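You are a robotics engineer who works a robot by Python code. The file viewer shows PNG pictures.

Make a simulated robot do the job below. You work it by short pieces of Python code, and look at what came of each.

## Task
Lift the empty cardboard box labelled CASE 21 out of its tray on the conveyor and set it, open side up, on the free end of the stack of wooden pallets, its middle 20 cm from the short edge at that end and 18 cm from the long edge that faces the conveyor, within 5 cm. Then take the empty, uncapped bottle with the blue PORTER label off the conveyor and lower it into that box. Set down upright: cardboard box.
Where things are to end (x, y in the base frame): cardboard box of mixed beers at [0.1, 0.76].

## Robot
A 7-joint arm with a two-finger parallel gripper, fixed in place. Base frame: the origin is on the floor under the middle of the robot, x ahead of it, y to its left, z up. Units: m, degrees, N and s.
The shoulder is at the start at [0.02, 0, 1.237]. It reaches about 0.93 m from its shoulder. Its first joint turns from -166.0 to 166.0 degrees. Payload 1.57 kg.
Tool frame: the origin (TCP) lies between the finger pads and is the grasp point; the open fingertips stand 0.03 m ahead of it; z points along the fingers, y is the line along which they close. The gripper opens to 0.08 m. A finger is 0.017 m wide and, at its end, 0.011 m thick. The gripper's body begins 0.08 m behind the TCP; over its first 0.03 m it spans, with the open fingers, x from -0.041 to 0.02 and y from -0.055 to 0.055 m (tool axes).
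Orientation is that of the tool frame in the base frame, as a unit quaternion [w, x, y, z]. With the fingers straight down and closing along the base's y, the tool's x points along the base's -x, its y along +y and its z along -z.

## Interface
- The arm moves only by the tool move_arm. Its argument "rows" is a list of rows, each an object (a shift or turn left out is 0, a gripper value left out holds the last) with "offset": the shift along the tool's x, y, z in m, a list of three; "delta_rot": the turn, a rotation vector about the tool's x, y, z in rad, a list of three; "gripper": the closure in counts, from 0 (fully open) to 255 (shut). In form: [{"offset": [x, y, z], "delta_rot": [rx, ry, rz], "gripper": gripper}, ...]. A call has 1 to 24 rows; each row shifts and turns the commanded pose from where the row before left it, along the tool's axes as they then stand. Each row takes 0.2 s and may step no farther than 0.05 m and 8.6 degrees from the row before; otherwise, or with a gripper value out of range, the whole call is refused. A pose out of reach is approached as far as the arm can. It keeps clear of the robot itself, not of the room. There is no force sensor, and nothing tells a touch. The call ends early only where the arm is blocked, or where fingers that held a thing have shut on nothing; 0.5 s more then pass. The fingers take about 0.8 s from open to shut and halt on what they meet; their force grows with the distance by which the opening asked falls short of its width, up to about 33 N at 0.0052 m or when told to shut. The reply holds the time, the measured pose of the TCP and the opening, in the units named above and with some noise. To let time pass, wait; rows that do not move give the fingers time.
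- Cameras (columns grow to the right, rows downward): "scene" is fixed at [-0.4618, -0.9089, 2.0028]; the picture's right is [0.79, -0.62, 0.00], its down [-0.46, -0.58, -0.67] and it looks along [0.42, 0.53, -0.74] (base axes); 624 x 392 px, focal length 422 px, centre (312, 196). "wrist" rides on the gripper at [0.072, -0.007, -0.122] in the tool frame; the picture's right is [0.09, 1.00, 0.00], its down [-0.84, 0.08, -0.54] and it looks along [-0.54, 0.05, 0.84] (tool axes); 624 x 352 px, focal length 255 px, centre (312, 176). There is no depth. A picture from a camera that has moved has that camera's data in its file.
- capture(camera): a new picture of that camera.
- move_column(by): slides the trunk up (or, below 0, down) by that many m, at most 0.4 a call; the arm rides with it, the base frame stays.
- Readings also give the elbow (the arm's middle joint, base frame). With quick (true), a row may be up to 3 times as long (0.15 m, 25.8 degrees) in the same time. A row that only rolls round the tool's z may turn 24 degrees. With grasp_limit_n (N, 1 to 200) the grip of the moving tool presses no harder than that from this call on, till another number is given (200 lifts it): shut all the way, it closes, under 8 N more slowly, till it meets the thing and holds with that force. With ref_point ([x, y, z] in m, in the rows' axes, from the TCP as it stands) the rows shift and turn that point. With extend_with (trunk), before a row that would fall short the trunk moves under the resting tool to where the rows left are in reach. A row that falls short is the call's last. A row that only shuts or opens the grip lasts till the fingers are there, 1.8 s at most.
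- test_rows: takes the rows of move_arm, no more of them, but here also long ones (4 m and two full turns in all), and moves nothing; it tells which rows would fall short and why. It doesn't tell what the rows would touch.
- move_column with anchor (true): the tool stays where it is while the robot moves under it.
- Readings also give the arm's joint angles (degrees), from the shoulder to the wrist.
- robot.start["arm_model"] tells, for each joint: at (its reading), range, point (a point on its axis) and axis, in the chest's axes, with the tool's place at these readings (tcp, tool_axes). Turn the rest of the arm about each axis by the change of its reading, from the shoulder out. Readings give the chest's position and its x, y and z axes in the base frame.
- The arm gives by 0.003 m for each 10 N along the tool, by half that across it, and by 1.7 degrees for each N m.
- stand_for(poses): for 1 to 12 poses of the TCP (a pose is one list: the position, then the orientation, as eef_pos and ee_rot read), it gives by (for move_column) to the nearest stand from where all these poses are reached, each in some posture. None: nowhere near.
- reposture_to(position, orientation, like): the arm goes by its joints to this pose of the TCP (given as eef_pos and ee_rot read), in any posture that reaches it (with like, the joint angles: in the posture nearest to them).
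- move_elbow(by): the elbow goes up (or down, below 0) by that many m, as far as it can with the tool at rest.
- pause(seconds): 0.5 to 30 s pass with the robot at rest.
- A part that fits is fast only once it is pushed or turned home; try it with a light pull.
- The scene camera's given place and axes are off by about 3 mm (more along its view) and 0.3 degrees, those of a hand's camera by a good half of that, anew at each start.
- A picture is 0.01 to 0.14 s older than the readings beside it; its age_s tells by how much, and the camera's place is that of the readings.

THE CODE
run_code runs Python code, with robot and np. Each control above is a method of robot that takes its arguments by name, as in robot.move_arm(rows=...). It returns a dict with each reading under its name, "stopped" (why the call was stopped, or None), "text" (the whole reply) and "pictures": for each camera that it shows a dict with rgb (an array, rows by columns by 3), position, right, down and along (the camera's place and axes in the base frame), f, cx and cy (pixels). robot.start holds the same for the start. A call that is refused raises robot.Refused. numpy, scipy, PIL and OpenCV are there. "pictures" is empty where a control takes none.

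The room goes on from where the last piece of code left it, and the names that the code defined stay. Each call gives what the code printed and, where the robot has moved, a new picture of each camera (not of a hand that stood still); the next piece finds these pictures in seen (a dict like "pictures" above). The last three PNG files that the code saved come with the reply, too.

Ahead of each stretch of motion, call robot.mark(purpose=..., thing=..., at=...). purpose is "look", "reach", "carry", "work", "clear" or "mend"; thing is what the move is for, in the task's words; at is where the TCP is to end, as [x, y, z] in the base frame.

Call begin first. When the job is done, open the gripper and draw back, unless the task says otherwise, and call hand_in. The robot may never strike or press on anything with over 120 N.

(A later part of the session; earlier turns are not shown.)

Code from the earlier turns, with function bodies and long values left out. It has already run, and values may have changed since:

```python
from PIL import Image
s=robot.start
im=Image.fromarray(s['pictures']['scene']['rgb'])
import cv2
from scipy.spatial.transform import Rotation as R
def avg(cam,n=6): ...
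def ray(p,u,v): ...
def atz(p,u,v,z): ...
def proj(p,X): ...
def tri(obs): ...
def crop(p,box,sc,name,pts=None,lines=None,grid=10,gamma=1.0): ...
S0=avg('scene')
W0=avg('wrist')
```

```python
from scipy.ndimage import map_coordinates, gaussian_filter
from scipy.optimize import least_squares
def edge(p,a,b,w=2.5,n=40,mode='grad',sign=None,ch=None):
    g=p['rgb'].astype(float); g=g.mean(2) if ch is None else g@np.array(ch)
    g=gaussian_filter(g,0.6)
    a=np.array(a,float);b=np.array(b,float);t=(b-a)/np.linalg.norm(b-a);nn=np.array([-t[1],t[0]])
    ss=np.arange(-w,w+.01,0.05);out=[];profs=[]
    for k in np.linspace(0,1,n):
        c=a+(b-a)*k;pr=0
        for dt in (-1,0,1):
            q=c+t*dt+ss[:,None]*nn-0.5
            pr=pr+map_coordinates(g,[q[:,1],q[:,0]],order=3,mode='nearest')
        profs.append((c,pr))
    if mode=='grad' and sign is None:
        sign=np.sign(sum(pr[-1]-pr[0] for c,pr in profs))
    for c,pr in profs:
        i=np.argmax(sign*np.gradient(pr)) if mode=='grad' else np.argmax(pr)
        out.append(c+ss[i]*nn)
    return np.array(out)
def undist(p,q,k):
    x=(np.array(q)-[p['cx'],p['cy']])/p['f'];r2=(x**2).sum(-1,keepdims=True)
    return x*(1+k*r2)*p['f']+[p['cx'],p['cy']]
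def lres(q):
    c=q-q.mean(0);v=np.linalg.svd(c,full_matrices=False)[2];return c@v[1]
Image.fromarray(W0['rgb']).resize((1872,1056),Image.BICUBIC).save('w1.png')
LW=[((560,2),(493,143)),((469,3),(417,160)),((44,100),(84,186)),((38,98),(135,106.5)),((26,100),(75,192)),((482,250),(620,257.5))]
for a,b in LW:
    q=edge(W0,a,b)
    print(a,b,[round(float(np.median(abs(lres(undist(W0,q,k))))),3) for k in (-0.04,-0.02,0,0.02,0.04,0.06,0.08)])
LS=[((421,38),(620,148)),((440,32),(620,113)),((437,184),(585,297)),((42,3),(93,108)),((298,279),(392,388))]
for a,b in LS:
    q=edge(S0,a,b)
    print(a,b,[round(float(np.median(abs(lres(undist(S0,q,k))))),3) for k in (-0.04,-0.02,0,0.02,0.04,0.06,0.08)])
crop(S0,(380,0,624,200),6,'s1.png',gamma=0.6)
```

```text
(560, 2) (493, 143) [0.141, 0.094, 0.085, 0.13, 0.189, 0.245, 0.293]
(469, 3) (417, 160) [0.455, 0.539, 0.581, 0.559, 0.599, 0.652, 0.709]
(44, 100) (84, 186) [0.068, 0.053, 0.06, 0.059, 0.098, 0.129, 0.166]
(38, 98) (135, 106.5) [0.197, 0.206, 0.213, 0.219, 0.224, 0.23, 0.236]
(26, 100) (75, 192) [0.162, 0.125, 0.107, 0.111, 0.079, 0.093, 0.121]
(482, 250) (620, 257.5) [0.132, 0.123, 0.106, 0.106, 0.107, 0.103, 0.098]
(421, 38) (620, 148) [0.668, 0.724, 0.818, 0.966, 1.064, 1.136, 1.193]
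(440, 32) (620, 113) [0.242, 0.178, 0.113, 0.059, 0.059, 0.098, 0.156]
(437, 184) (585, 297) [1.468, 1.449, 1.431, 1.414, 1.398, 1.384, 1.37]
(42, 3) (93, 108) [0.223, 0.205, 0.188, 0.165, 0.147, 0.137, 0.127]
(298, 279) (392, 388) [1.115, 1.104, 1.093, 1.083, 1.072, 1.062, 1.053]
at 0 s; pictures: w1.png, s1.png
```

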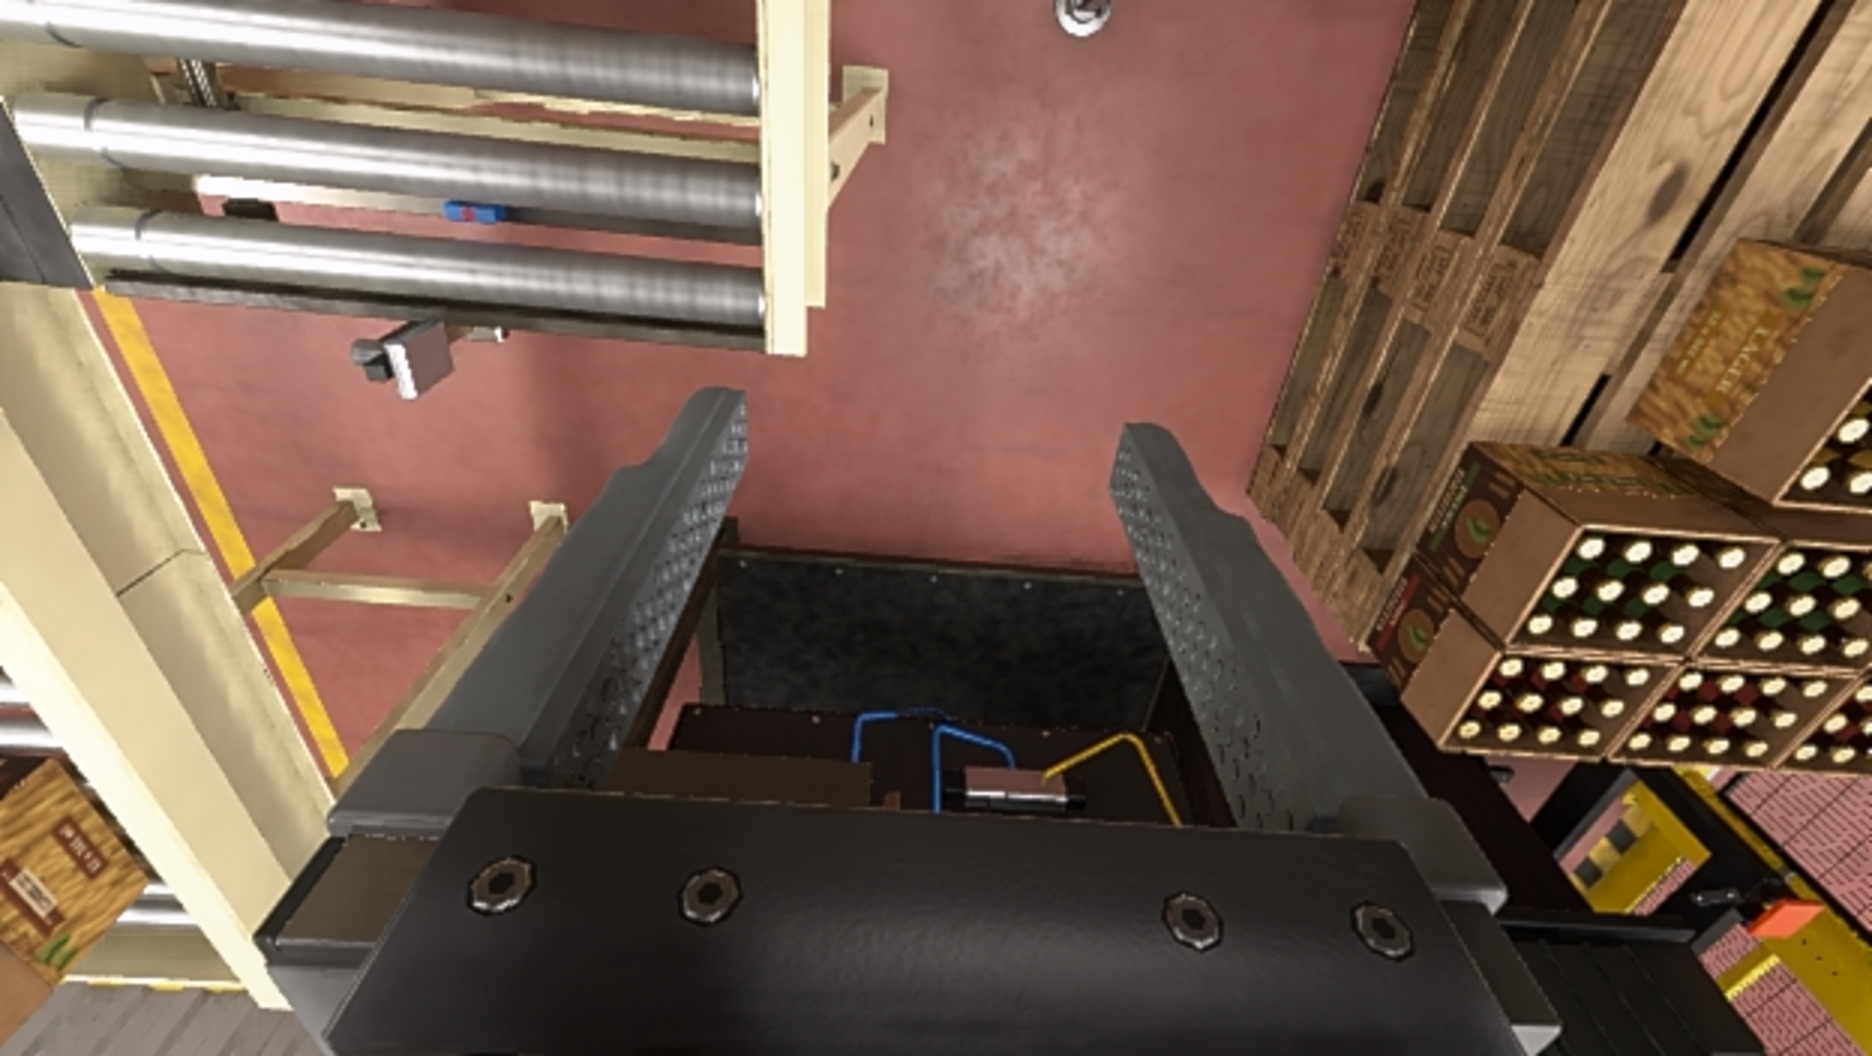

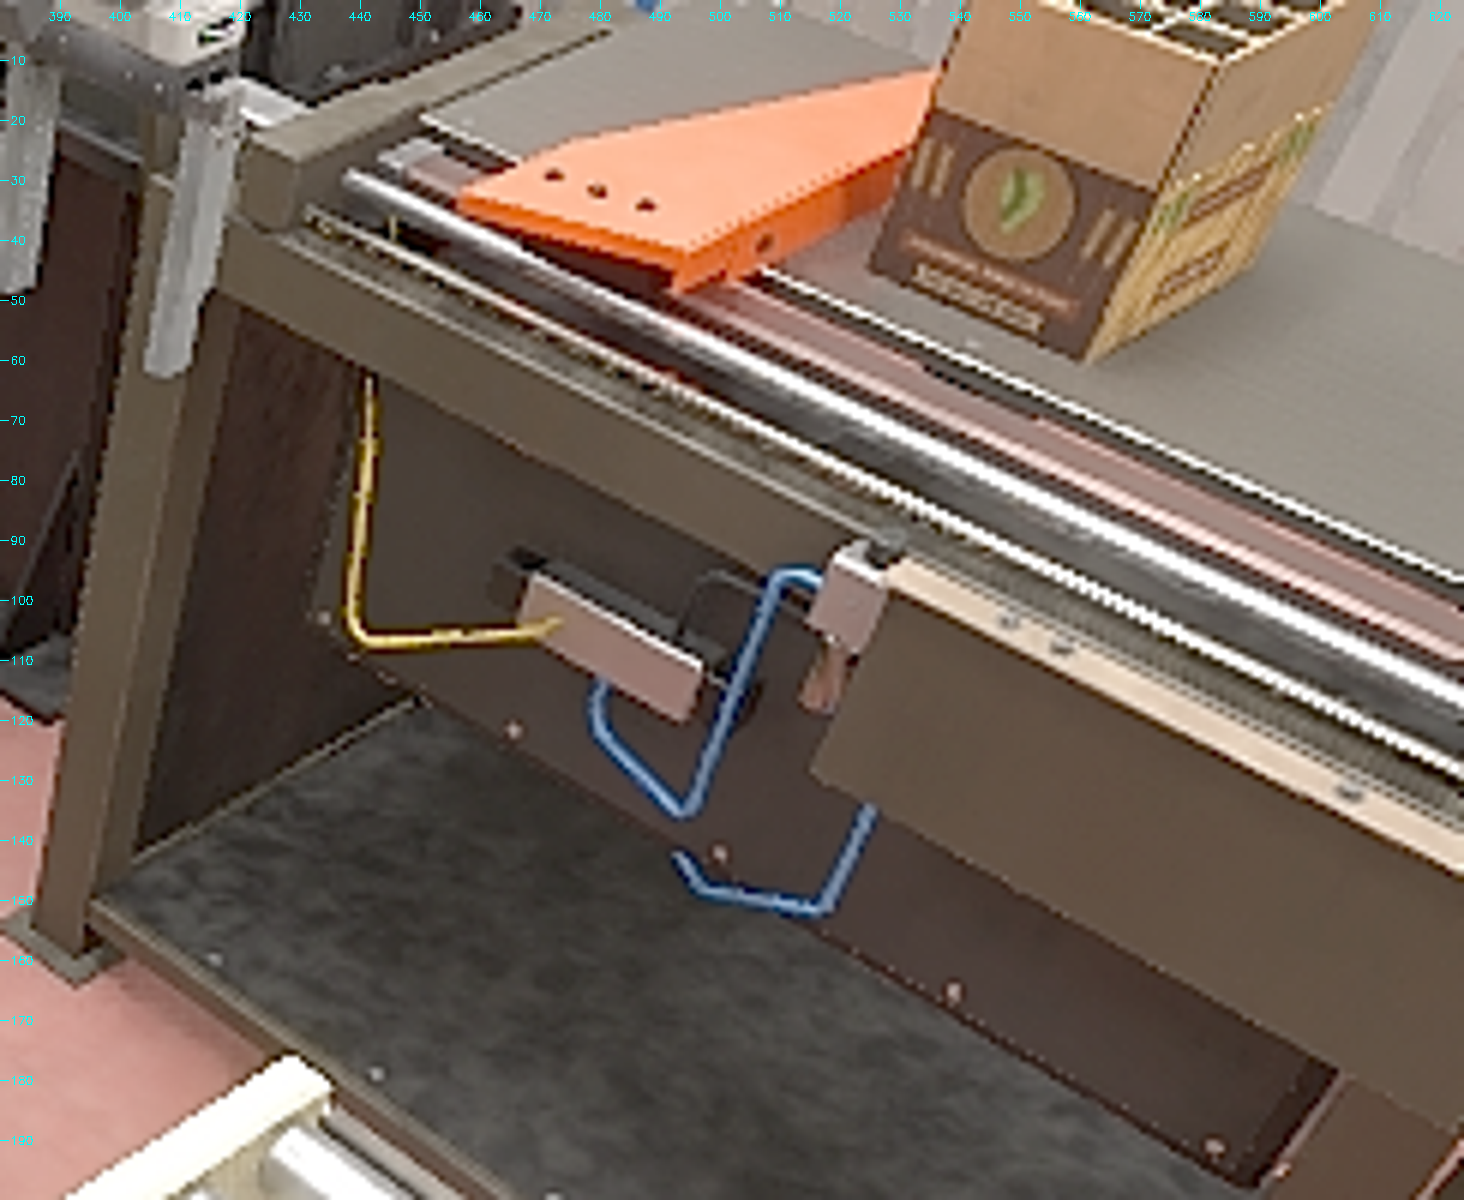

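```python
def corr(p,c):
    # c: rot(3, cam axes), pos(3, cam axes), k, fscale
    M=np.array([p['right'],p['down'],p['along']]).T
    U,_,V=np.linalg.svd(M);M=U@V
    M2=M@R.from_rotvec(c[:3]).as_matrix()
    q=dict(p);q['right'],q['down'],q['along']=M2.T;q['position']=p['position']+M@c[3:6];q['k']=c[6];q['f']=p['f']*(1+c[7]);return q
def ray(p,u,v):
    x=np.array([u-p['cx'],v-p['cy']])/p['f'];x=x*(1+p.get('k',0)*(x@x))
    d=np.array(p['along'])+np.array(p['right'])*x[0]+np.array(p['down'])*x[1]
    return np.array(p['position']),d/np.linalg.norm(d)
def proj(p,X):
    d=np.array(X)-p['position']; z=d@p['along']
    xu=np.stack([(d@p['right'])/z,(d@p['down'])/z],-1);x=xu.copy()
    for i in range(8): x=xu/(1+p.get('k',0)*np.minimum((x**2).sum(-1,keepdims=True),3))
    return x*p['f']+[p['cx'],p['cy']]
tcp=np.array([0.3275,-0.2422,1.4823])
for sy in (1,-1):
    print('finger',sy,proj(S0,tcp+[0,sy*.0455,-.03]),proj(W0,tcp+[-.006,sy*.04,-.03]))
pairs=[((365.5,94.5),(453.5,216.5)),((359,164),(415.5,164.5)),((310.5,119.7),(491,147.5)),((309.7,83.5),(527,175.3)),((366,58),(479.5,249.5)),((280.3,62.8),(594,180.5)),((338,70.5),(501.5,215.5)),((429,175.8),(268.7,118.7)),((435.3,181),(256,118)),
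((415.7,159.8),(342.5,195.6)),((442.8,178.8),(311.3,193)),((439.5,106),(377.7,245.5)),((494,135),(313,242.7)),((517,151.3),(286.7,239))]
X0=np.array([tri([(S0,*a),(W0,*b)])[0] for a,b in pairs])
def fit(ks,fs):
    def res(x):
        S=corr(S0,x[:8]);W=corr(W0,x[8:16]);X=x[16:16+3*len(pairs)].reshape(-1,3);x0,y0,h=x[-3:]
        r=[(proj(S,X)-[a for a,b in pairs]).ravel()/.5,(proj(W,X)-[b for a,b in pairs]).ravel()/.5]
        r+=[x[:8]/[.005,.005,.005,.003,.003,.006,ks,fs],x[8:16]/[.004,.004,.004,.002,.002,.003,ks,fs]]
        r+=[np.array([X[1,2]/.003,(X[0,2]-h)/.002,(X[2,2]-h)/.002,(X[3,2]-X[4,2])/.002,(X[3,2]-X[5,2])/.002,(X[3,2]-X[6,2])/.002,(X[0,0]-x0-1.2)/.005,(X[0,1]-y0)/.01,(X[7,2]-X[8,2])/.001])]
        r+=[(proj(S,[x0,y0,h])-[180.5,185])/.7,(proj(S,[x0,y0+.8,h])-[119,106.7])/1.]
        r+=[(proj(S,tcp+[0,.0455,-.03])-[382.7,47])/.7,(proj(S,tcp+[0,-.0455,-.03])-[408,61])/.7]
        return np.concatenate(r)
    o=least_squares(res,np.r_[np.zeros(16),X0.ravel(),-.1,.58,.576],loss='soft_l1')
    print(ks,fs,o.cost,o.x[:8],o.x[8:16],o.x[-3:]);print(o.x[16:-3].reshape(-1,3)[:9]);print(o.fun[-17:])
    return o.x
xa=fit(1e-4,1e-4);xb=fit(.04,1e-4);xc=fit(.04,.01)
```

```text
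finger 1 [381.0627  43.2881] [375.198  139.4326]
finger -1 [406.4424  57.3366] [252.0513 128.8128]
0.0001 0.0001 85.0027474638962 [ 0.0055 -0.0033 -0.0003 -0.0013 -0.0009 -0.0062  0.     -0.    ] [ 0.0027  0.0009 -0.0001  0.0008 -0.0011  0.0015 -0.      0.    ] [-0.101   0.5751  0.5745]
[[ 1.0987  0.587   0.5747]
 [ 1.1123  0.5883  0.0003]
 [ 0.6887  0.596   0.5747]
 [ 0.6854  0.5889  0.8101]
 [ 1.0856  0.5937  0.8102]
 [ 0.6842  0.8509  0.8102]
 [ 0.8813  0.5923  0.81  ]
 [ 0.4915 -0.3367  0.9815]
 [ 0.4915 -0.3679  0.9815]]
[ 0.0845  0.0959  0.121  -0.0269 -0.0293  0.0419 -0.0528  1.183   0.0029
  0.1252 -0.2232 -0.6335 -0.2804 -0.2892  0.0565 -0.3851 -0.0069]
0.04 0.0001 84.20561330124553 [ 0.0055 -0.0027 -0.0006 -0.0013 -0.0015 -0.0029  0.0037 -0.    ] [ 0.002   0.002   0.0004  0.0008 -0.0008  0.0003 -0.0072  0.    ] [-0.0985  0.5767  0.5724]
[[ 1.1019  0.5893  0.5726]
 [ 1.1143  0.5898  0.0001]
 [ 0.6913  0.5982  0.5726]
 [ 0.6896  0.593   0.8059]
 [ 1.0914  0.5984  0.8059]
 [ 0.6887  0.853   0.8058]
 [ 0.8862  0.5968  0.8058]
 [ 0.4921 -0.3361  0.9815]
 [ 0.4922 -0.3673  0.9815]]
[ 0.0378  0.1271  0.1016 -0.0306  0.0232  0.0289  0.0704  1.2628 -0.0001
  0.1456 -0.2827 -0.5266 -0.2808 -0.3361 -0.091  -0.3399 -0.0998]
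0.04 0.01 83.28808163101307 [ 0.0044 -0.0039  0.0004 -0.0013 -0.0013 -0.0004 -0.0153 -0.0102] [ 0.0023  0.0016 -0.0003  0.0006 -0.0007 -0.0001 -0.0004  0.0009] [-0.1061  0.5722  0.5792]
[[ 1.0952  0.5838  0.5796]
 [ 1.1129  0.5885  0.    ]
 [ 0.6868  0.5933  0.5793]
 [ 0.6858  0.5903  0.8106]
 [ 1.0868  0.595   0.8107]
 [ 0.6845  0.8528  0.8106]
 [ 0.8821  0.5937  0.8106]
 [ 0.4929 -0.337   0.9792]
 [ 0.493  -0.3684  0.9792]]
[ 0.0156  0.1942  0.0567 -0.0429  0.0148  0.0154  0.2638  1.1549  0.0051
  0.2934 -0.3492 -0.6136 -0.3092 -0.2667  0.0134 -0.3908 -0.1581]
at 0 s; pictures: none, as the robot has not moved
```

```python
S=corr(S0,xa[:8]);W=corr(W0,xa[8:16])
for a,b in pairs: print(tri([(S,*a),(W,*b)]))
pairs=[pq for pq in pairs if np.abs(tri([(S,*pq[0]),(W,*pq[1])])[1]).max()<2]
X0=np.array([tri([(S,*a),(W,*b)])[0] for a,b in pairs])
xa=fit(1e-4,1e-4)
cS=xa[:8];cW=xa[8:16]
S=corr(S0,cS);W=corr(W0,cW)
rim=[(438.7,220.3),(509.3,275),(429.5,347),(359.8,276)]
for z in (1.15,1.17,1.19,1.21):
    P=np.array([atz(S,u,v,z) for u,v in rim]);print(z,P[:,:2].round(4).tolist(),np.linalg.norm(P-np.roll(P,-1,0),axis=1))
    o,d=ray(S,422,274);c=P[0,:2]-.005;t=(c-o[:2])@d[:2]/(d[:2]@d[:2]);print('  floor',o+t*d)
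for z in (1.0,1.02,1.04):
    print('tray',z,[atz(S,u,v,z)[:2] for u,v in [(373.7,211),(300.7,258),(414.5,381),(490.5,310.5)]])
for z in (0.94,0.95,0.96):
    b=atz(S,349,274.5,z);o,d=ray(S,354,226.5);t=(b[:2]-o[:2])@d[:2]/(d[:2]@d[:2]);print('bottle',b,o+t*d)
for z in (1.05,1.08,1.1): print('mast',atz(S,208.5,147,z),'j1',atz(S,257,158,z))
crop(S0,(360,315,410,365),20,'s1.png',gamma=0.7)
```

```text
(array([1.1018, 0.5899, 0.5717]), [array([-0.4, -0.1]), array([-0.4,  0.1])])
(array([1.1045, 0.5809, 0.0125]), [array([0., 0.]), array([ 0., -0.])])
(array([0.6833, 0.5842, 0.5864]), [array([-0.4, -0.3]), array([-0.7,  0.1])])
(array([0.6859, 0.5895, 0.8094]), [array([-0., -0.]), array([-0.1, -0. ])])
(array([1.0797, 0.5887, 0.8153]), [array([0.3, 0.1]), array([ 0.5, -0.1])])
(array([0.6837, 0.849 , 0.8108]), [array([-0.1, -0.2]), array([-0.4, -0.1])])
(array([0.8858, 0.5988, 0.8049]), [array([0.2, 0.1]), array([0.4, 0. ])])
(array([ 0.4917, -0.3369,  0.9816]), [array([-0.2,  0.1]), array([-0.2,  0.3])])
(array([ 0.4913, -0.3677,  0.9814]), [array([ 0.3, -0.1]), array([ 0.2, -0.3])])
(array([ 0.9393, -0.0145,  0.603 ]), [array([ 8.9, -4.5]), array([ 4.7, -8.9])])
(array([ 0.9673, -0.1658,  0.57  ]), [array([ 8. , -4.4]), array([ 3.8, -7.8])])
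(array([1.3565, 0.2386, 0.5731]), [array([-0.1,  0. ]), array([-0. ,  0.1])])
(array([ 1.3107, -0.1441,  0.6272]), [array([-0.2,  0.2]), array([-0.1,  0.2])])
(array([ 1.3001, -0.2884,  0.6222]), [array([-0.2,  0.1]), array([-0.1,  0.2])])
0.0001 0.0001 6.326053401040262 [ 0.0058 -0.0036  0.0005 -0.001  -0.0011 -0.0052  0.     -0.    ] [ 0.0017  0.0006 -0.0003  0.0009 -0.0012  0.0011 -0.      0.    ] [-0.1003  0.5765  0.5747]
[[ 1.0996  0.5874  0.5749]
 [ 1.1134  0.589   0.0002]
 [ 0.6896  0.5961  0.5749]
 [ 0.6868  0.5904  0.8091]
 [ 1.088   0.5955  0.8091]
 [ 0.6856  0.8527  0.8092]
 [ 0.8832  0.594   0.809 ]
 [ 0.4916 -0.3367  0.9818]
 [ 0.4918 -0.368   0.9818]]
[ 0.071   0.0872  0.1215 -0.0169 -0.0385  0.0463 -0.0165  1.089   0.0046
  0.1475 -0.2614 -0.6262 -0.2076 -0.3183  0.0489 -0.3669 -0.0322]
1.15 [[0.2286, -0.5583], [0.2302, -0.7711], [-0.0501, -0.772], [-0.0486, -0.5562]] [0.2127 0.2803 0.2158 0.2772]
  floor [ 0.2246 -0.5655  0.9031]
1.17 [[0.2124, -0.5666], [0.214, -0.7743], [-0.0597, -0.7752], [-0.0583, -0.5645]] [0.2078 0.2737 0.2108 0.2707]
  floor [ 0.2084 -0.5736  0.9291]
1.19 [[0.1962, -0.5748], [0.1978, -0.7776], [-0.0694, -0.7785], [-0.068, -0.5727]] [0.2028 0.2672 0.2057 0.2643]
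  floor [ 0.1922 -0.5818  0.9551]
1.21 [[0.1801, -0.583], [0.1816, -0.7808], [-0.079, -0.7817], [-0.0777, -0.581]] [0.1979 0.2607 0.2007 0.2578]
  floor [ 0.176  -0.5899  0.9811]
tray 1.0 [array([ 0.2184, -0.3457]), array([-0.0687, -0.3458]), array([-0.0663, -0.7805]), array([ 0.221 , -0.7801])]
tray 1.02 [array([ 0.2049, -0.357 ]), array([-0.0766, -0.357 ]), array([-0.0742, -0.7831]), array([ 0.2074, -0.7827])]
tray 1.04 [array([ 0.1913, -0.3682]), array([-0.0844, -0.3682]), array([-0.0821, -0.7857]), array([ 0.1938, -0.7853])]
bottle [ 0.0317 -0.4461  0.94  ] [ 0.0309 -0.4453  1.1653]
bottle [ 0.027  -0.4505  0.95  ] [ 0.0263 -0.4497  1.1732]
bottle [ 0.0224 -0.4548  0.96  ] [ 0.0216 -0.454   1.1811]
mast [-0.063   0.1914  1.05  ] j1 [0.0383 0.0399 1.05  ]
mast [-0.0756  0.1569  1.08  ] j1 [0.0226 0.0102 1.08  ]
mast [-0.084   0.1339  1.1   ] j1 [ 0.0121 -0.0097  1.1   ]
at 0 s; pictures: s1.png
```

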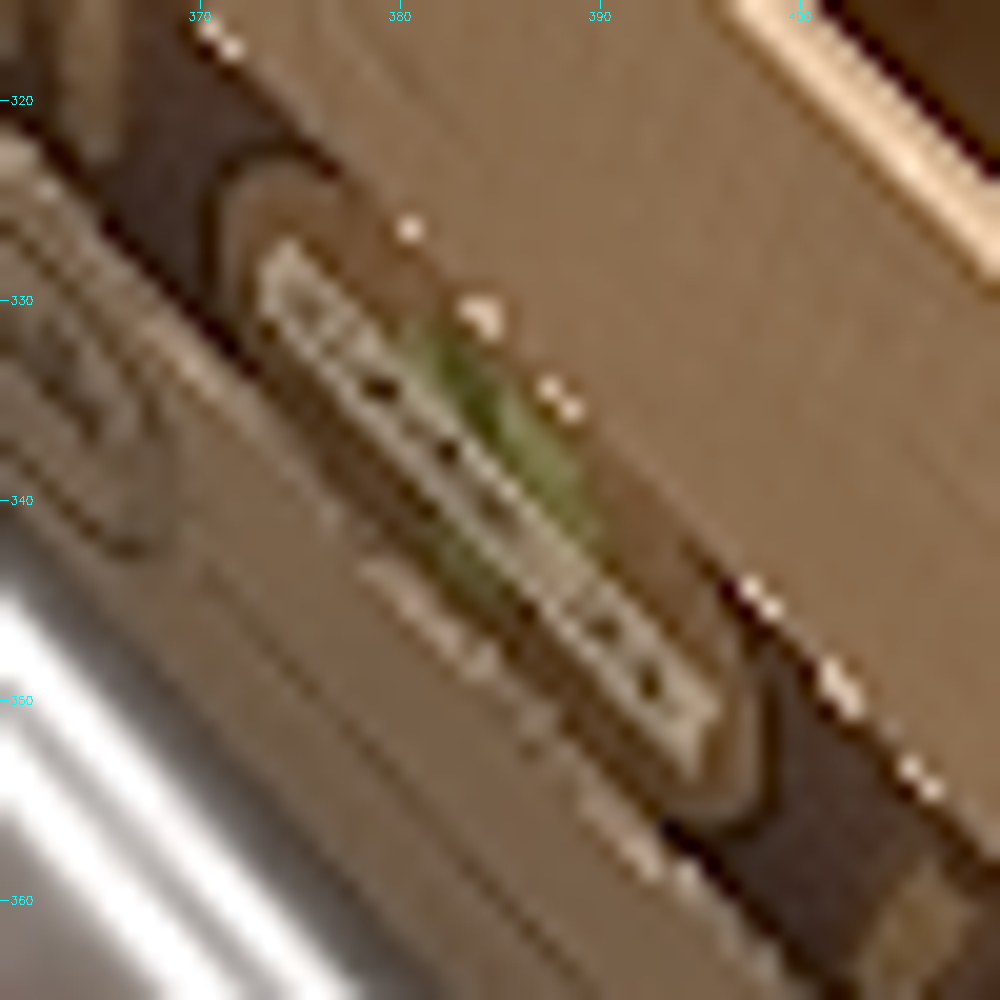

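```python
print('sensor',tri([(S,519,213),(W,137,133)]),tri([(S,524,230),(W,122,116)]))
print('lager box',atz(W,580,80,.576),atz(W,542,140,.576),atz(S,217,70.5,.81))
AM=robot.start['arm_model']
def fk(q,zc=1.2371):
    Rm=np.eye(3);t=np.zeros(3);pts=[]
    for i in range(7):
        a=np.array(AM['axis'][i]);p=np.array(AM['point'][i]);pts.append(Rm@p+t+[0,0,zc])
        Ri=R.from_rotvec(a/np.linalg.norm(a)*np.radians(q[i]-AM['at'][i])).as_matrix()
        t=t+Rm@(p-Ri@p);Rm=Rm@Ri
    return Rm@AM['tcp']+t+[0,0,zc],Rm@np.array(AM['tool_axes']).T,np.array(pts)
def ik(P,Rm,zc,q0=None):
    if q0 is None: q0=np.array([-np.degrees(np.arctan2(P[1],P[0]-.02)),40,0,60,0,80,0.])
    def r(q):
        p,M,_=fk(q,zc);return np.r_[(p-P)*1000,R.from_matrix(M.T@Rm).as_rotvec()*300,q[2]*.01]
    o=least_squares(r,q0);return o.x.round(1),round(np.linalg.norm(o.fun[:6]),1)
def ori(yaw,tilt=0):
    # yaw 0: tool x along -X, fingers down; tilt about the tool's y
    return (R.from_euler('z',yaw,degrees=True)*R.from_matrix(np.diag([-1.,1,-1]))*R.from_euler('y',tilt,degrees=True)).as_matrix()
def quat(M):
    x,y,z,w=R.from_matrix(M).as_quat();return [float(w),float(x),float(y),float(z)]
poses={'grasp':([.064,-.576,1.165],ori(0)),'lift':([.064,-.576,1.30],ori(0)),'over':([.1,.66,1.0],ori(180)),'place':([.1,.66,.786],ori(180)),
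'bg':([.026,-.451,1.15],ori(90,25)),'bl':([.026,-.451,1.28],ori(90,25)),'bo':([.1,.75,1.08],ori(264,25)),'bp':([.1,.75,.78],ori(264,25))}
for zc in (1.237,1.18,1.14,1.08):
    print(zc)
    for k,(P,M) in poses.items(): print('  ',k,ik(np.array(P),M,zc))
for k,(P,M) in poses.items(): print(k,robot.stand_for(poses=[P+quat(M)])['text'])
print(robot.stand_for(poses=[P+quat(M) for P,M in poses.values()])['text'])
```

```text
sensor (array([ 0.5353, -0.6417,  1.0348]), [array([ 0.3, -0.1]), array([ 0.2, -0.3])]) (array([ 0.5074, -0.6829,  1.0129]), [array([-0.7,  0.3]), array([-0.5,  0.8])])
lager box [0.3787 0.8018 0.576 ] [0.6321 0.8017 0.576 ] [0.3742 0.9937 0.81  ]
1.237
   grasp (array([ 85.6,  38.9,  -0. ,  74.8,   0. ,  66.2, -85.6]), np.float64(0.0))
   lift (array([ 85.6,  35.4,  -0. ,  58. ,   0. ,  86.6, -85.6]), np.float64(0.0))
   over (array([-83.1,  67.1,  -0. ,  49.2,   0. ,  63.6, -96.9]), np.float64(0.0))
   place (array([-83.1, 100.1,   0. ,  17.8,   0. ,  62.1, -96.9]), np.float64(0.0))
   bg (array([  89. ,   11.1,    0. ,  126.9,   -1.4,   17. , -177.8]), np.float64(0.0))
   bl (array([  89. ,   -0.1,   -0. ,  115.2,   -0.6,   39.9, -178.7]), np.float64(0.0))
   bo (array([-83.9,  61.1,  -0. ,  51.2,   0.1,  42.7, 179.8]), np.float64(0.0))
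   bp (array([-85.4, 105.8, -14.8,  11.2,  17.2,  38.2, 177.4]), np.float64(2.4))
1.18
   grasp (array([ 85.6,  36.4,   0. ,  69.4,   0. ,  74.2, -85.6]), np.float64(0.0))
   lift (array([ 85.6,  37.3,   0. ,  45.1,   0. ,  97.7, -85.6]), np.float64(0.0))
   over (array([-83.1,  62.6,  -0. ,  48.5,   0. ,  68.9, -96.9]), np.float64(0.0))
   place (array([-83.1,  86.4,  -0. ,  36.7,   0. ,  56.9, -96.9]), np.float64(0.0))
   bg (array([  89. ,    5.2,   -0. ,  122.7,   -0.9,   27.2, -178.4]), np.float64(0.0))
   bl (array([  89. ,   -2.4,    0. ,  107.8,   -0.5,   49.6, -178.8]), np.float64(0.0))
   bo (array([-83.9,  57.7,  -0. ,  48. ,   0.1,  49.2, 179.9]), np.float64(0.0))
   bp (array([-83.9,  89.4,   0. ,  35.4,   0.1,  30.2, 179.8]), np.float64(0.0))
1.14
   grasp (array([ 85.6,  35.5,  -0. ,  64.2,   0. ,  80.3, -85.6]), np.float64(0.0))
   lift (array([ 85.6,  41.9,  -0. ,  29.7,   0. , 108.4, -85.6]), np.float64(0.0))
   over (array([-83.1,  60.1,   0. ,  46.5,   0. ,  73.4, -96.9]), np.float64(0.0))
   place (array([-83.1,  80.3,   0. ,  42.5,   0. ,  57.1, -96.9]), np.float64(0.0))
   bg (array([  89. ,    2. ,   -0. ,  118.8,   -0.7,   34.2, -178.5]), np.float64(0.0))
   bl (array([  89. ,   -3.1,    0. ,  101.8,   -0.5,   56.3, -178.9]), np.float64(0.0))
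   bo (array([-83.9,  56.3,   0. ,  44. ,   0.1,  54.7, 179.9]), np.float64(0.0))
   bp (array([-83.9,  82.7,  -0. ,  42.4,   0.1,  29.9, 179.8]), np.float64(0.0))
1.08
   grasp (array([ 85.6,  35.7,   0. ,  53.7,   0. ,  90.6, -85.6]), np.float64(0.0))
   lift (array([ 85.1,  46.6,  -4.6,  11.2,   4. , 120.1, -86.1]), np.float64(22.1))
   over (array([-83.1,  58. ,   0. ,  40.5,   0. ,  81.5, -96.9]), np.float64(0.0))
   place (array([-83.1,  72.9,   0. ,  47.5,   0. ,  59.7, -96.9]), np.float64(0.0))
   bg (array([  89. ,   -1.4,   -0. ,  111.8,   -0.6,   44.5, -178.7]), np.float64(0.0))
   bl (array([  89. ,   -2.7,    0. ,   91.3,   -0.4,   66.4, -179. ]), np.float64(0.0))
   bo (array([-83.9,  56.5,  -0. ,  33.6,   0.1,  64.9, 179.9]), np.float64(0.0))
   bp (array([-83.9,  74.7,  -0. ,  48.6,   0.1,  31.7, 179.8]), np.float64(0.0))
grasp by: 0.0
lift by: 0.0
over by: 0.0
place by: -0.2
bg by: 0.0
bl by: 0.0
bo by: 0.0
bp by: -0.2
by: None
at 0 s; pictures: scene, wrist
```

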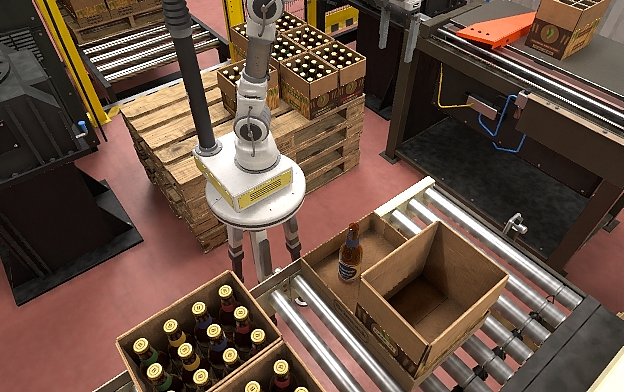

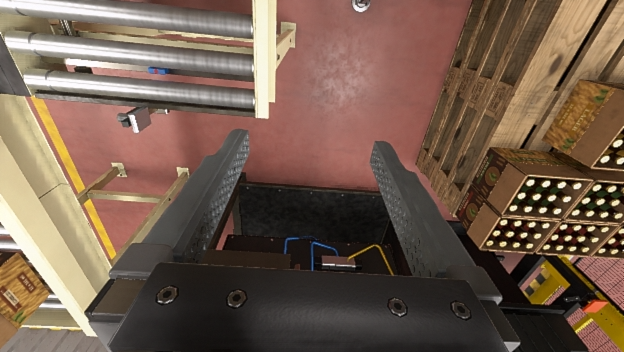

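```python
from scipy.spatial.transform import Slerp
def pose_of(r):
    w,x,y,z=r['ee_rot'];return np.array(r['eef_pos']),R.from_quat([x,y,z,w]).as_matrix()
def to_rows(start,poses,grips=None):
    P,M=start;rows=[]
    for i,(Q,N) in enumerate(poses):
        Q=np.array(Q,float)
        row={'offset':(M.T@(Q-P)).tolist(),'delta_rot':R.from_matrix(M.T@N).as_rotvec().tolist()}
        if grips is not None and grips[i] is not None: row['gripper']=int(round(grips[i]))
        rows.append(row);P,M=Q,N
    return rows
st=pose_of(robot.start)
pl=[([.064,-.576,1.3],ori(0)),([.064,-.576,1.165],ori(0)),([.064,-.576,1.29],ori(0))]
for s in np.linspace(0,1,10)[1:]:
    a=np.radians(-85.6+s*168.7);r=.578+(.665-.578)*s
    pl.append(([.02+r*np.cos(a),r*np.sin(a),1.29-.2*s*s],ori(180*s)))
for z in (1.0,.95,.9,.85,.82,.786): pl.append(([.1,.66,z],ori(180)))
print(robot.test_rows(rows=to_rows(st,pl))['text'])
for nm,P,M in [('place',[.1,.66,.786],ori(180)),('place',[.1,.66,.83],ori(180)),('place',[.1,.66,.88],ori(180)),('place',[.1,.66,.93],ori(180)),('place',[.1,.66,.98],ori(180)),('front',[.685,0,.786],ori(90)),
  ('b15',[.1,.74,.785],ori(84,-15)),('b20',[.1,.74,.785],ori(84,-20)),('b25',[.1,.74,.785],ori(84,-25)),('bo25',[.1,.74,.785],ori(240,25))]:
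    print(nm,P,robot.stand_for(poses=[P+quat(M)])['text'])
print(robot.stand_for(poses=[[.1,.66,.786]+quat(ori(180)),[.064,-.576,1.27]+quat(ori(0))])['text'])
print(robot.stand_for(poses=[[.1,.66,.786]+quat(ori(180)),[.064,-.576,1.17]+quat(ori(0))])['text'])
```

```text
every row is in reach
place [0.1, 0.66, 0.786] by: -0.2
place [0.1, 0.66, 0.83] by: -0.2
place [0.1, 0.66, 0.88] by: -0.1
place [0.1, 0.66, 0.93] by: -0.1
place [0.1, 0.66, 0.98] by: 0.0
front [0.685, 0, 0.786] by: -0.2
b15 [0.1, 0.74, 0.785] by: None
b20 [0.1, 0.74, 0.785] by: None
b25 [0.1, 0.74, 0.785] by: -0.2
bo25 [0.1, 0.74, 0.785] by: -0.2
by: None
by: None
at 0 s; pictures: scene, wrist
```

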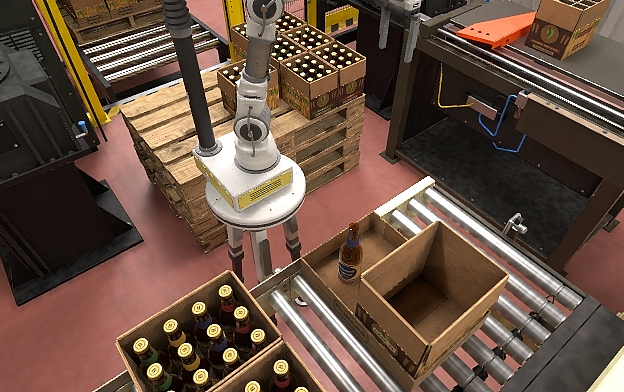

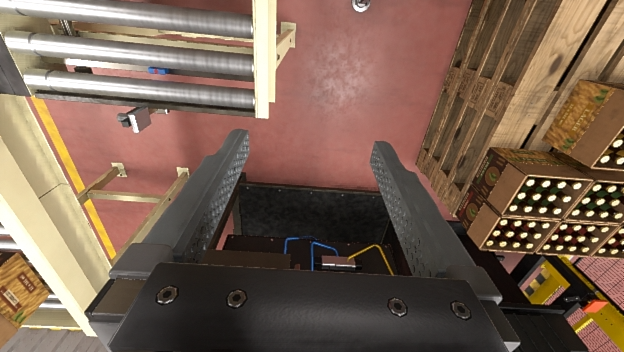

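```python
from math import comb
def bez(ctrl,s):
    c=np.array(ctrl,float);n=len(c)-1
    return sum(comb(n,i)*s**i*(1-s)**(n-i)*c[i] for i in range(n+1))
def timed(fn,vmax=.042,wmax=7.5,acc=3,dec=3,N=None):
    ss=np.linspace(0,1,400);ps=[fn(s) for s in ss]
    d=[max(np.linalg.norm(b[0]-a[0])/vmax,np.degrees(R.from_matrix(a[1].T@b[1]).magnitude())/wmax)+1e-9 for a,b in zip(ps,ps[1:])]
    c=np.r_[0,np.cumsum(d)];n=N or 2
    while True:
        v=np.array([min(1,(i+1)/(acc+1),(n-i)/(dec+1)) for i in range(n)])
        if N or v.sum()>=c[-1]: break
        n+=1
    return [fn(s) for s in np.interp(np.cumsum(v)/v.sum()*c[-1],c,ss)]
def path(start,ctrl,Mend,**kw):
    sl=Slerp([0,1],R.from_matrix([start[1],Mend]))
    return timed(lambda s:(bez([start[0]]+list(ctrl),s),sl(min(1,max(0,s))).as_matrix()),**kw)
def run(poses,grips=None,**kw):
    global cmd,last
    rows=to_rows(cmd,poses,grips);assert len(rows)<=24,len(rows)
    last=robot.move_arm(rows=rows,**kw);cmd=(np.array(poses[-1][0],float),poses[-1][1])
    print(len(rows),'rows; stopped:',last['stopped']);print(last['text'])
    P,M=pose_of(last);print('err',P-cmd[0],np.degrees(R.from_matrix(M@cmd[1].T).as_rotvec()))
    return last
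robot.mark(purpose='reach',thing='empty cardboard box labelled CASE 21',at=[.064,-.576,1.165])
last=robot.move_column(by=-0.08);print(last['text'])
cmd=pose_of(last)
ps=path(cmd,[[.10,-.53,1.40],[.064,-.576,1.30]],ori(0))
run(ps,np.linspace(0,80,len(ps)))
```

```text
time: 1.6
eef_pos: [0.3276, -0.2436, 1.4029]
ee_rot: [-0.001, 0.0, 1.0, 0.0]
width: 0.08
joint angles: [38.6, 5.7, 0.2, 70.2, 0.0, 104.0, -38.3]
elbow: [0.0735, -0.0441, 1.5097]
trunk travel left (down, up): [-0.337, 0.143]
chest position: [0.0005, 0.0008, 1.1579]
chest axes: [[1.0, 0.0, 0.0], [0.0, 1.0, 0.0], [0.0, 0.0, 1.0]]
14 rows; stopped: None
time: 4.7
eef_pos: [0.063, -0.5769, 1.3]
ee_rot: [0.003, -0.002, 1.0, 0.002]
width: 0.0548
joint angles: [80.3, 39.8, -14.9, 37.6, 10.1, 103.5, -89.7]
elbow: [0.0561, -0.2531, 1.4139]
joints allow a turn about the tool's z of: [270.0, -90.0]
trunk travel left (down, up): [-0.337, 0.143]
chest position: [0.0005, 0.0008, 1.1579]
chest axes: [[1.0, 0.0, 0.0], [0.0, 1.0, 0.0], [0.0, 0.0, 1.0]]
err [-0.001  -0.0009  0.    ] [ 0.2292 -0.3438  0.2292]
at 5 s; pictures: scene, wrist
```

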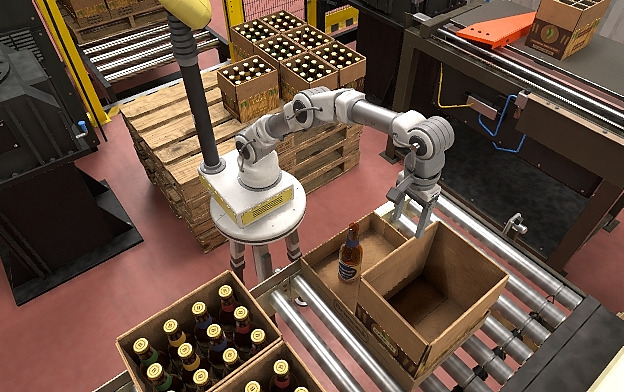

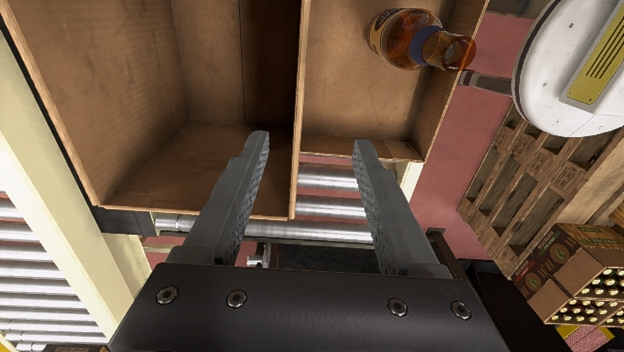

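```python
W1r=avg('wrist');S1r=avg('scene');W1=corr(W1r,cW);S1=corr(S1r,cS)
crop(W1,(60,0,330,240),5,'w1.png',gamma=.7)
crop(W1,(350,0,500,170),8,'w2.png',gamma=.7)
crop(S1,(330,160,470,290),8,'s1.png',gamma=.8)
```

```text
at 5 s; pictures: w1.png, w2.png, s1.png
```

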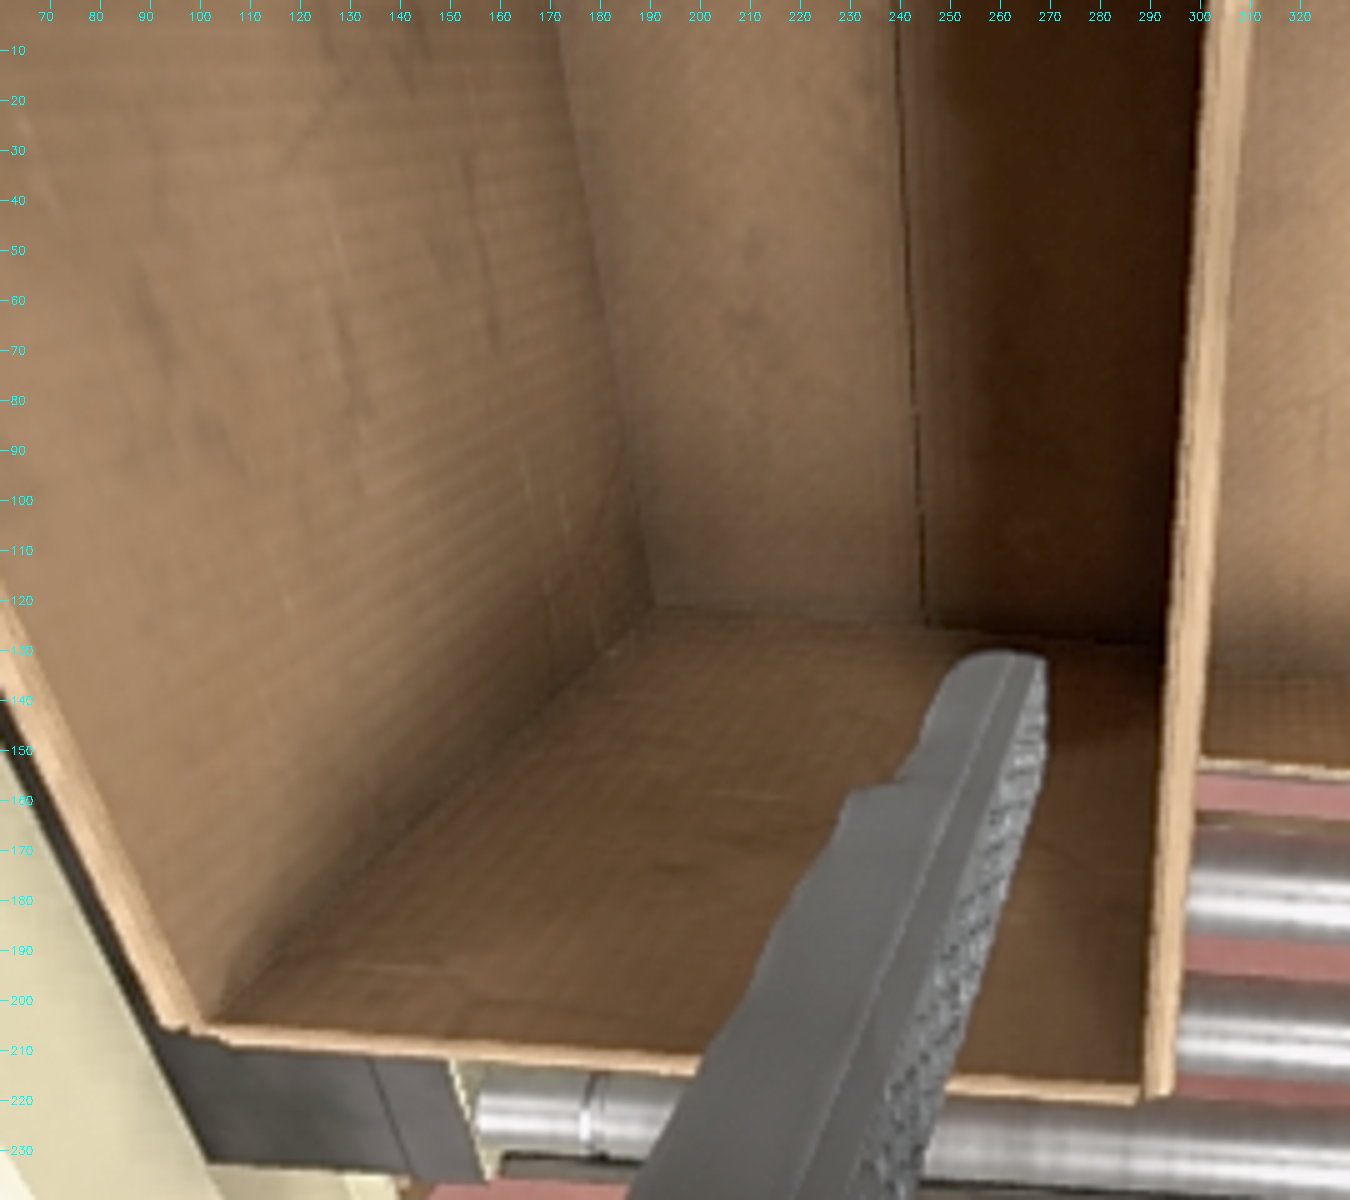

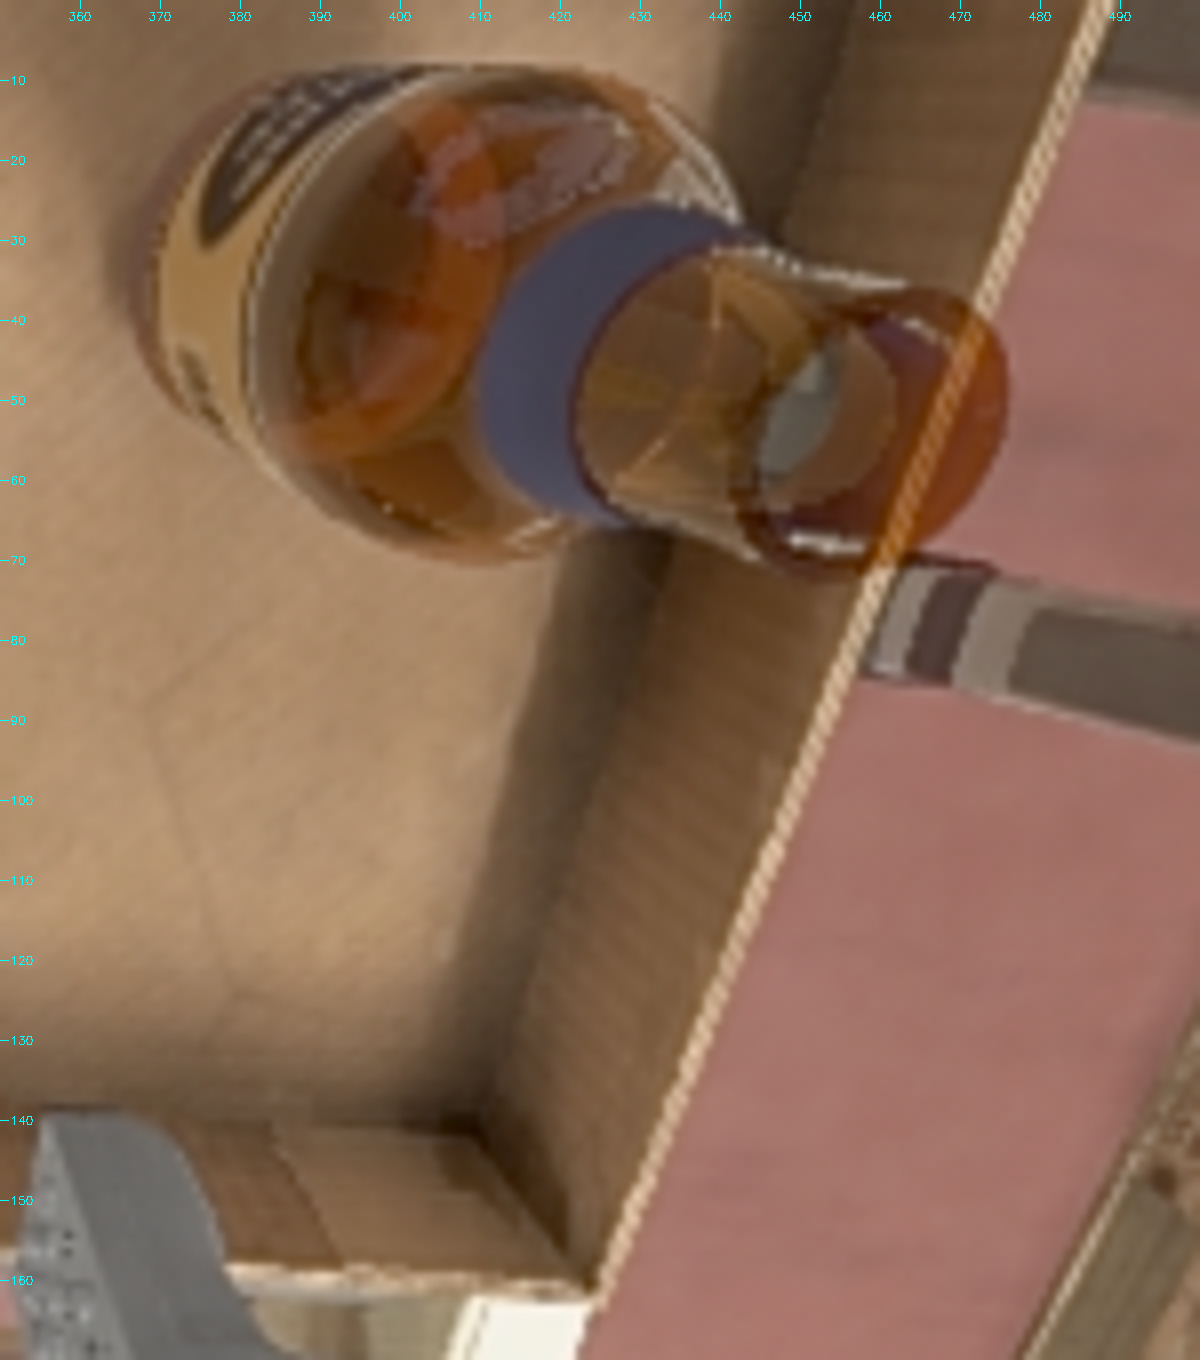

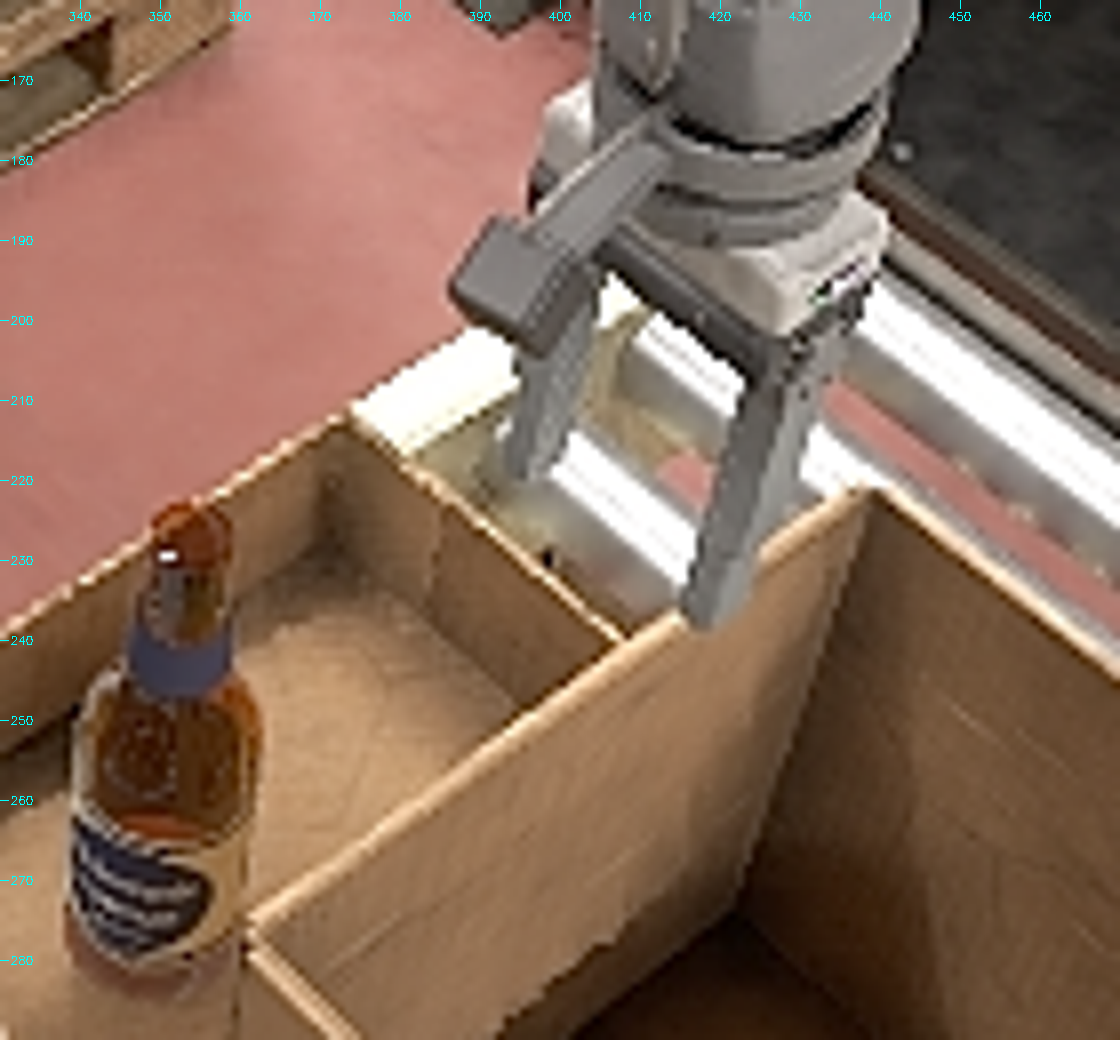

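```python
print('near corner inner',tri([(S,438.5,222.7),(W1,288.3,217)]))
print('far corner inner',tri([(S,506,274.7),(W1,101,203.7)]))
print('seam end',tri([(S,447.7,297.7),(W1,245,125)]))
print('bottle mouth',tri([(S,354,226.7),(W1,460.5,54.5)]))
print('bottle base',tri([(S,349,274.5),(W1,389,32)]))
print('tray corner',tri([(S,373.7,211),(W1,425,161.7)]))
for z in (1.185,1.19):
    print([atz(W1,u,v,z) for u,v in [(301,2),(309.7,2),(295.3,100),(303,100),(289,215),(294.7,215)]])
P,M=pose_of(last)
for sy in (1,-1): print(proj(S1,P+M@[0,sy*(.0274+.0055),.03]),proj(W1,P+M@[.005,sy*.0274,.03]))
```

```text
near corner inner (array([ 0.1684, -0.591 ,  1.2211]), [array([ 0.5, -1. ]), array([-0.3, -2.6])])
far corner inner (array([ 0.1704, -0.7774,  1.22  ]), [array([ 0.4, -0.5]), array([ 0.1, -1.5])])
seam end (array([ 0.1722, -0.6849,  0.9866]), [array([ 0.4, -0.2]), array([ 0.2, -0.5])])
bottle mouth (array([ 0.0082, -0.4662,  1.2034]), [array([-0.1, -0.2]), array([-0.7, -0.1])])
bottle base (array([ 0.0065, -0.4687,  0.9937]), [array([-0.3, -0.2]), array([-0.6,  0.2])])
tray corner (array([ 0.1824, -0.3758,  1.053 ]), [array([0. , 0.1]), array([0.2, 0.1])])
[array([-0.014 , -0.5918,  1.185 ]), array([-0.0146, -0.5852,  1.185 ]), array([ 0.0609, -0.5917,  1.185 ]), array([ 0.0602, -0.5846,  1.185 ]), array([ 0.2015, -0.591 ,  1.185 ]), array([ 0.2009, -0.5841,  1.185 ])]
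[array([-0.0139, -0.5916,  1.19  ]), array([-0.0145, -0.5851,  1.19  ]), array([ 0.0594, -0.5915,  1.19  ]), array([ 0.0588, -0.5846,  1.19  ]), array([ 0.197 , -0.5909,  1.19  ]), array([ 0.1964, -0.5841,  1.19  ])]
[396.8624 217.5752] [354.3673 140.6481]
[418.6874 235.8212] [268.9492 133.4764]
at 5 s; pictures: none, as the robot has not moved
```

```python
eS={'near':edge(S0,(368,271),(430,226),mode='max'),'right':edge(S0,(446,227),(502,270),mode='max',ch=[1,0,-1]),'far':edge(S0,(503,279),(437,338.5),mode='max'),'left':edge(S0,(424,340),(366,282),mode='max')}
eS['near']=edge(S0,(368,271),(405,243.5),mode='max')
def mid(p,a,b,w): 
    return (edge(p,a,b,w=w,sign=1,ch=[1,0,-.5])+edge(p,a,b,w=w,sign=-1,ch=[1,0,-.5]))/2
eW={'near':mid(W1,(305,8),(300,95),7),'right':np.r_[mid(W1,(108,207),(148,209.8),4),mid(W1,(253,216.5),(284,218.5),4)],'far':mid(W1,(10,22),(92,197),8)}
def boxres(x):
    cx,cy,z,L,Wd,th=x;Rz=R.from_euler('z',th).as_matrix();r=[]
    for p,E in ((S,eS),(W1,eW)):
        for k,q in E.items():
            X=(np.array([atz(p,u,v,z) for u,v in q])-[cx,cy,z])@Rz
            r.append({'near':X[:,1]-Wd/2,'far':X[:,1]+Wd/2,'right':X[:,0]-L/2,'left':X[:,0]+L/2}[k]*1000)
    return r
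o=least_squares(lambda x:np.concatenate(boxres(x)),[.045,-.684,1.22,.25,.19,0],loss='soft_l1');print(o.x,np.degrees(o.x[5]))
print([(round(np.median(r),2),round(r.std(),2)) for r in boxres(o.x)])
```

```text
[ 0.0432 -0.6853  1.2237  0.2581  0.1956 -0.0013] -0.07269183510644293
[(np.float64(-0.04), np.float64(0.26)), (np.float64(-3.55), np.float64(0.41)), (np.float64(-0.2), np.float64(0.34)), (np.float64(0.01), np.float64(0.17)), (np.float64(0.04), np.float64(0.09)), (np.float64(0.58), np.float64(0.21)), (np.float64(1.45), np.float64(2.94))]
at 5 s; pictures: none, as the robot has not moved
```

```python
G=np.array([.0435,-.5872,1.195])
robot.mark(purpose='reach',thing='empty cardboard box labelled CASE 21',at=G.tolist())
ps=path(cmd,[[G[0],G[1],1.27],G],ori(0),vmax=.03,acc=2,dec=2)
gr=list(np.linspace(80,130,len(ps)))
ps.append(ps[-1]);gr.append(255)
run(ps,gr)
```

```text
7 rows; stopped: None
time: 7.0
eef_pos: [0.0418, -0.5863, 1.1952]
ee_rot: [0.0, -0.002, 1.0, 0.0]
width: 0.0058
joint angles: [80.1, 37.9, -14.9, 59.1, 9.2, 84.1, -93.1]
elbow: [0.0539, -0.243, 1.4209]
joints allow a turn about the tool's z of: [290.0, -90.0]
trunk travel left (down, up): [-0.337, 0.143]
chest position: [0.0005, 0.0008, 1.1579]
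chest axes: [[1.0, 0.0, 0.0], [0.0, 1.0, 0.0], [0.0, 0.0, 1.0]]
err [-0.0017  0.0009  0.0002] [0.     0.     0.2292]
at 7 s; pictures: scene, wrist
```

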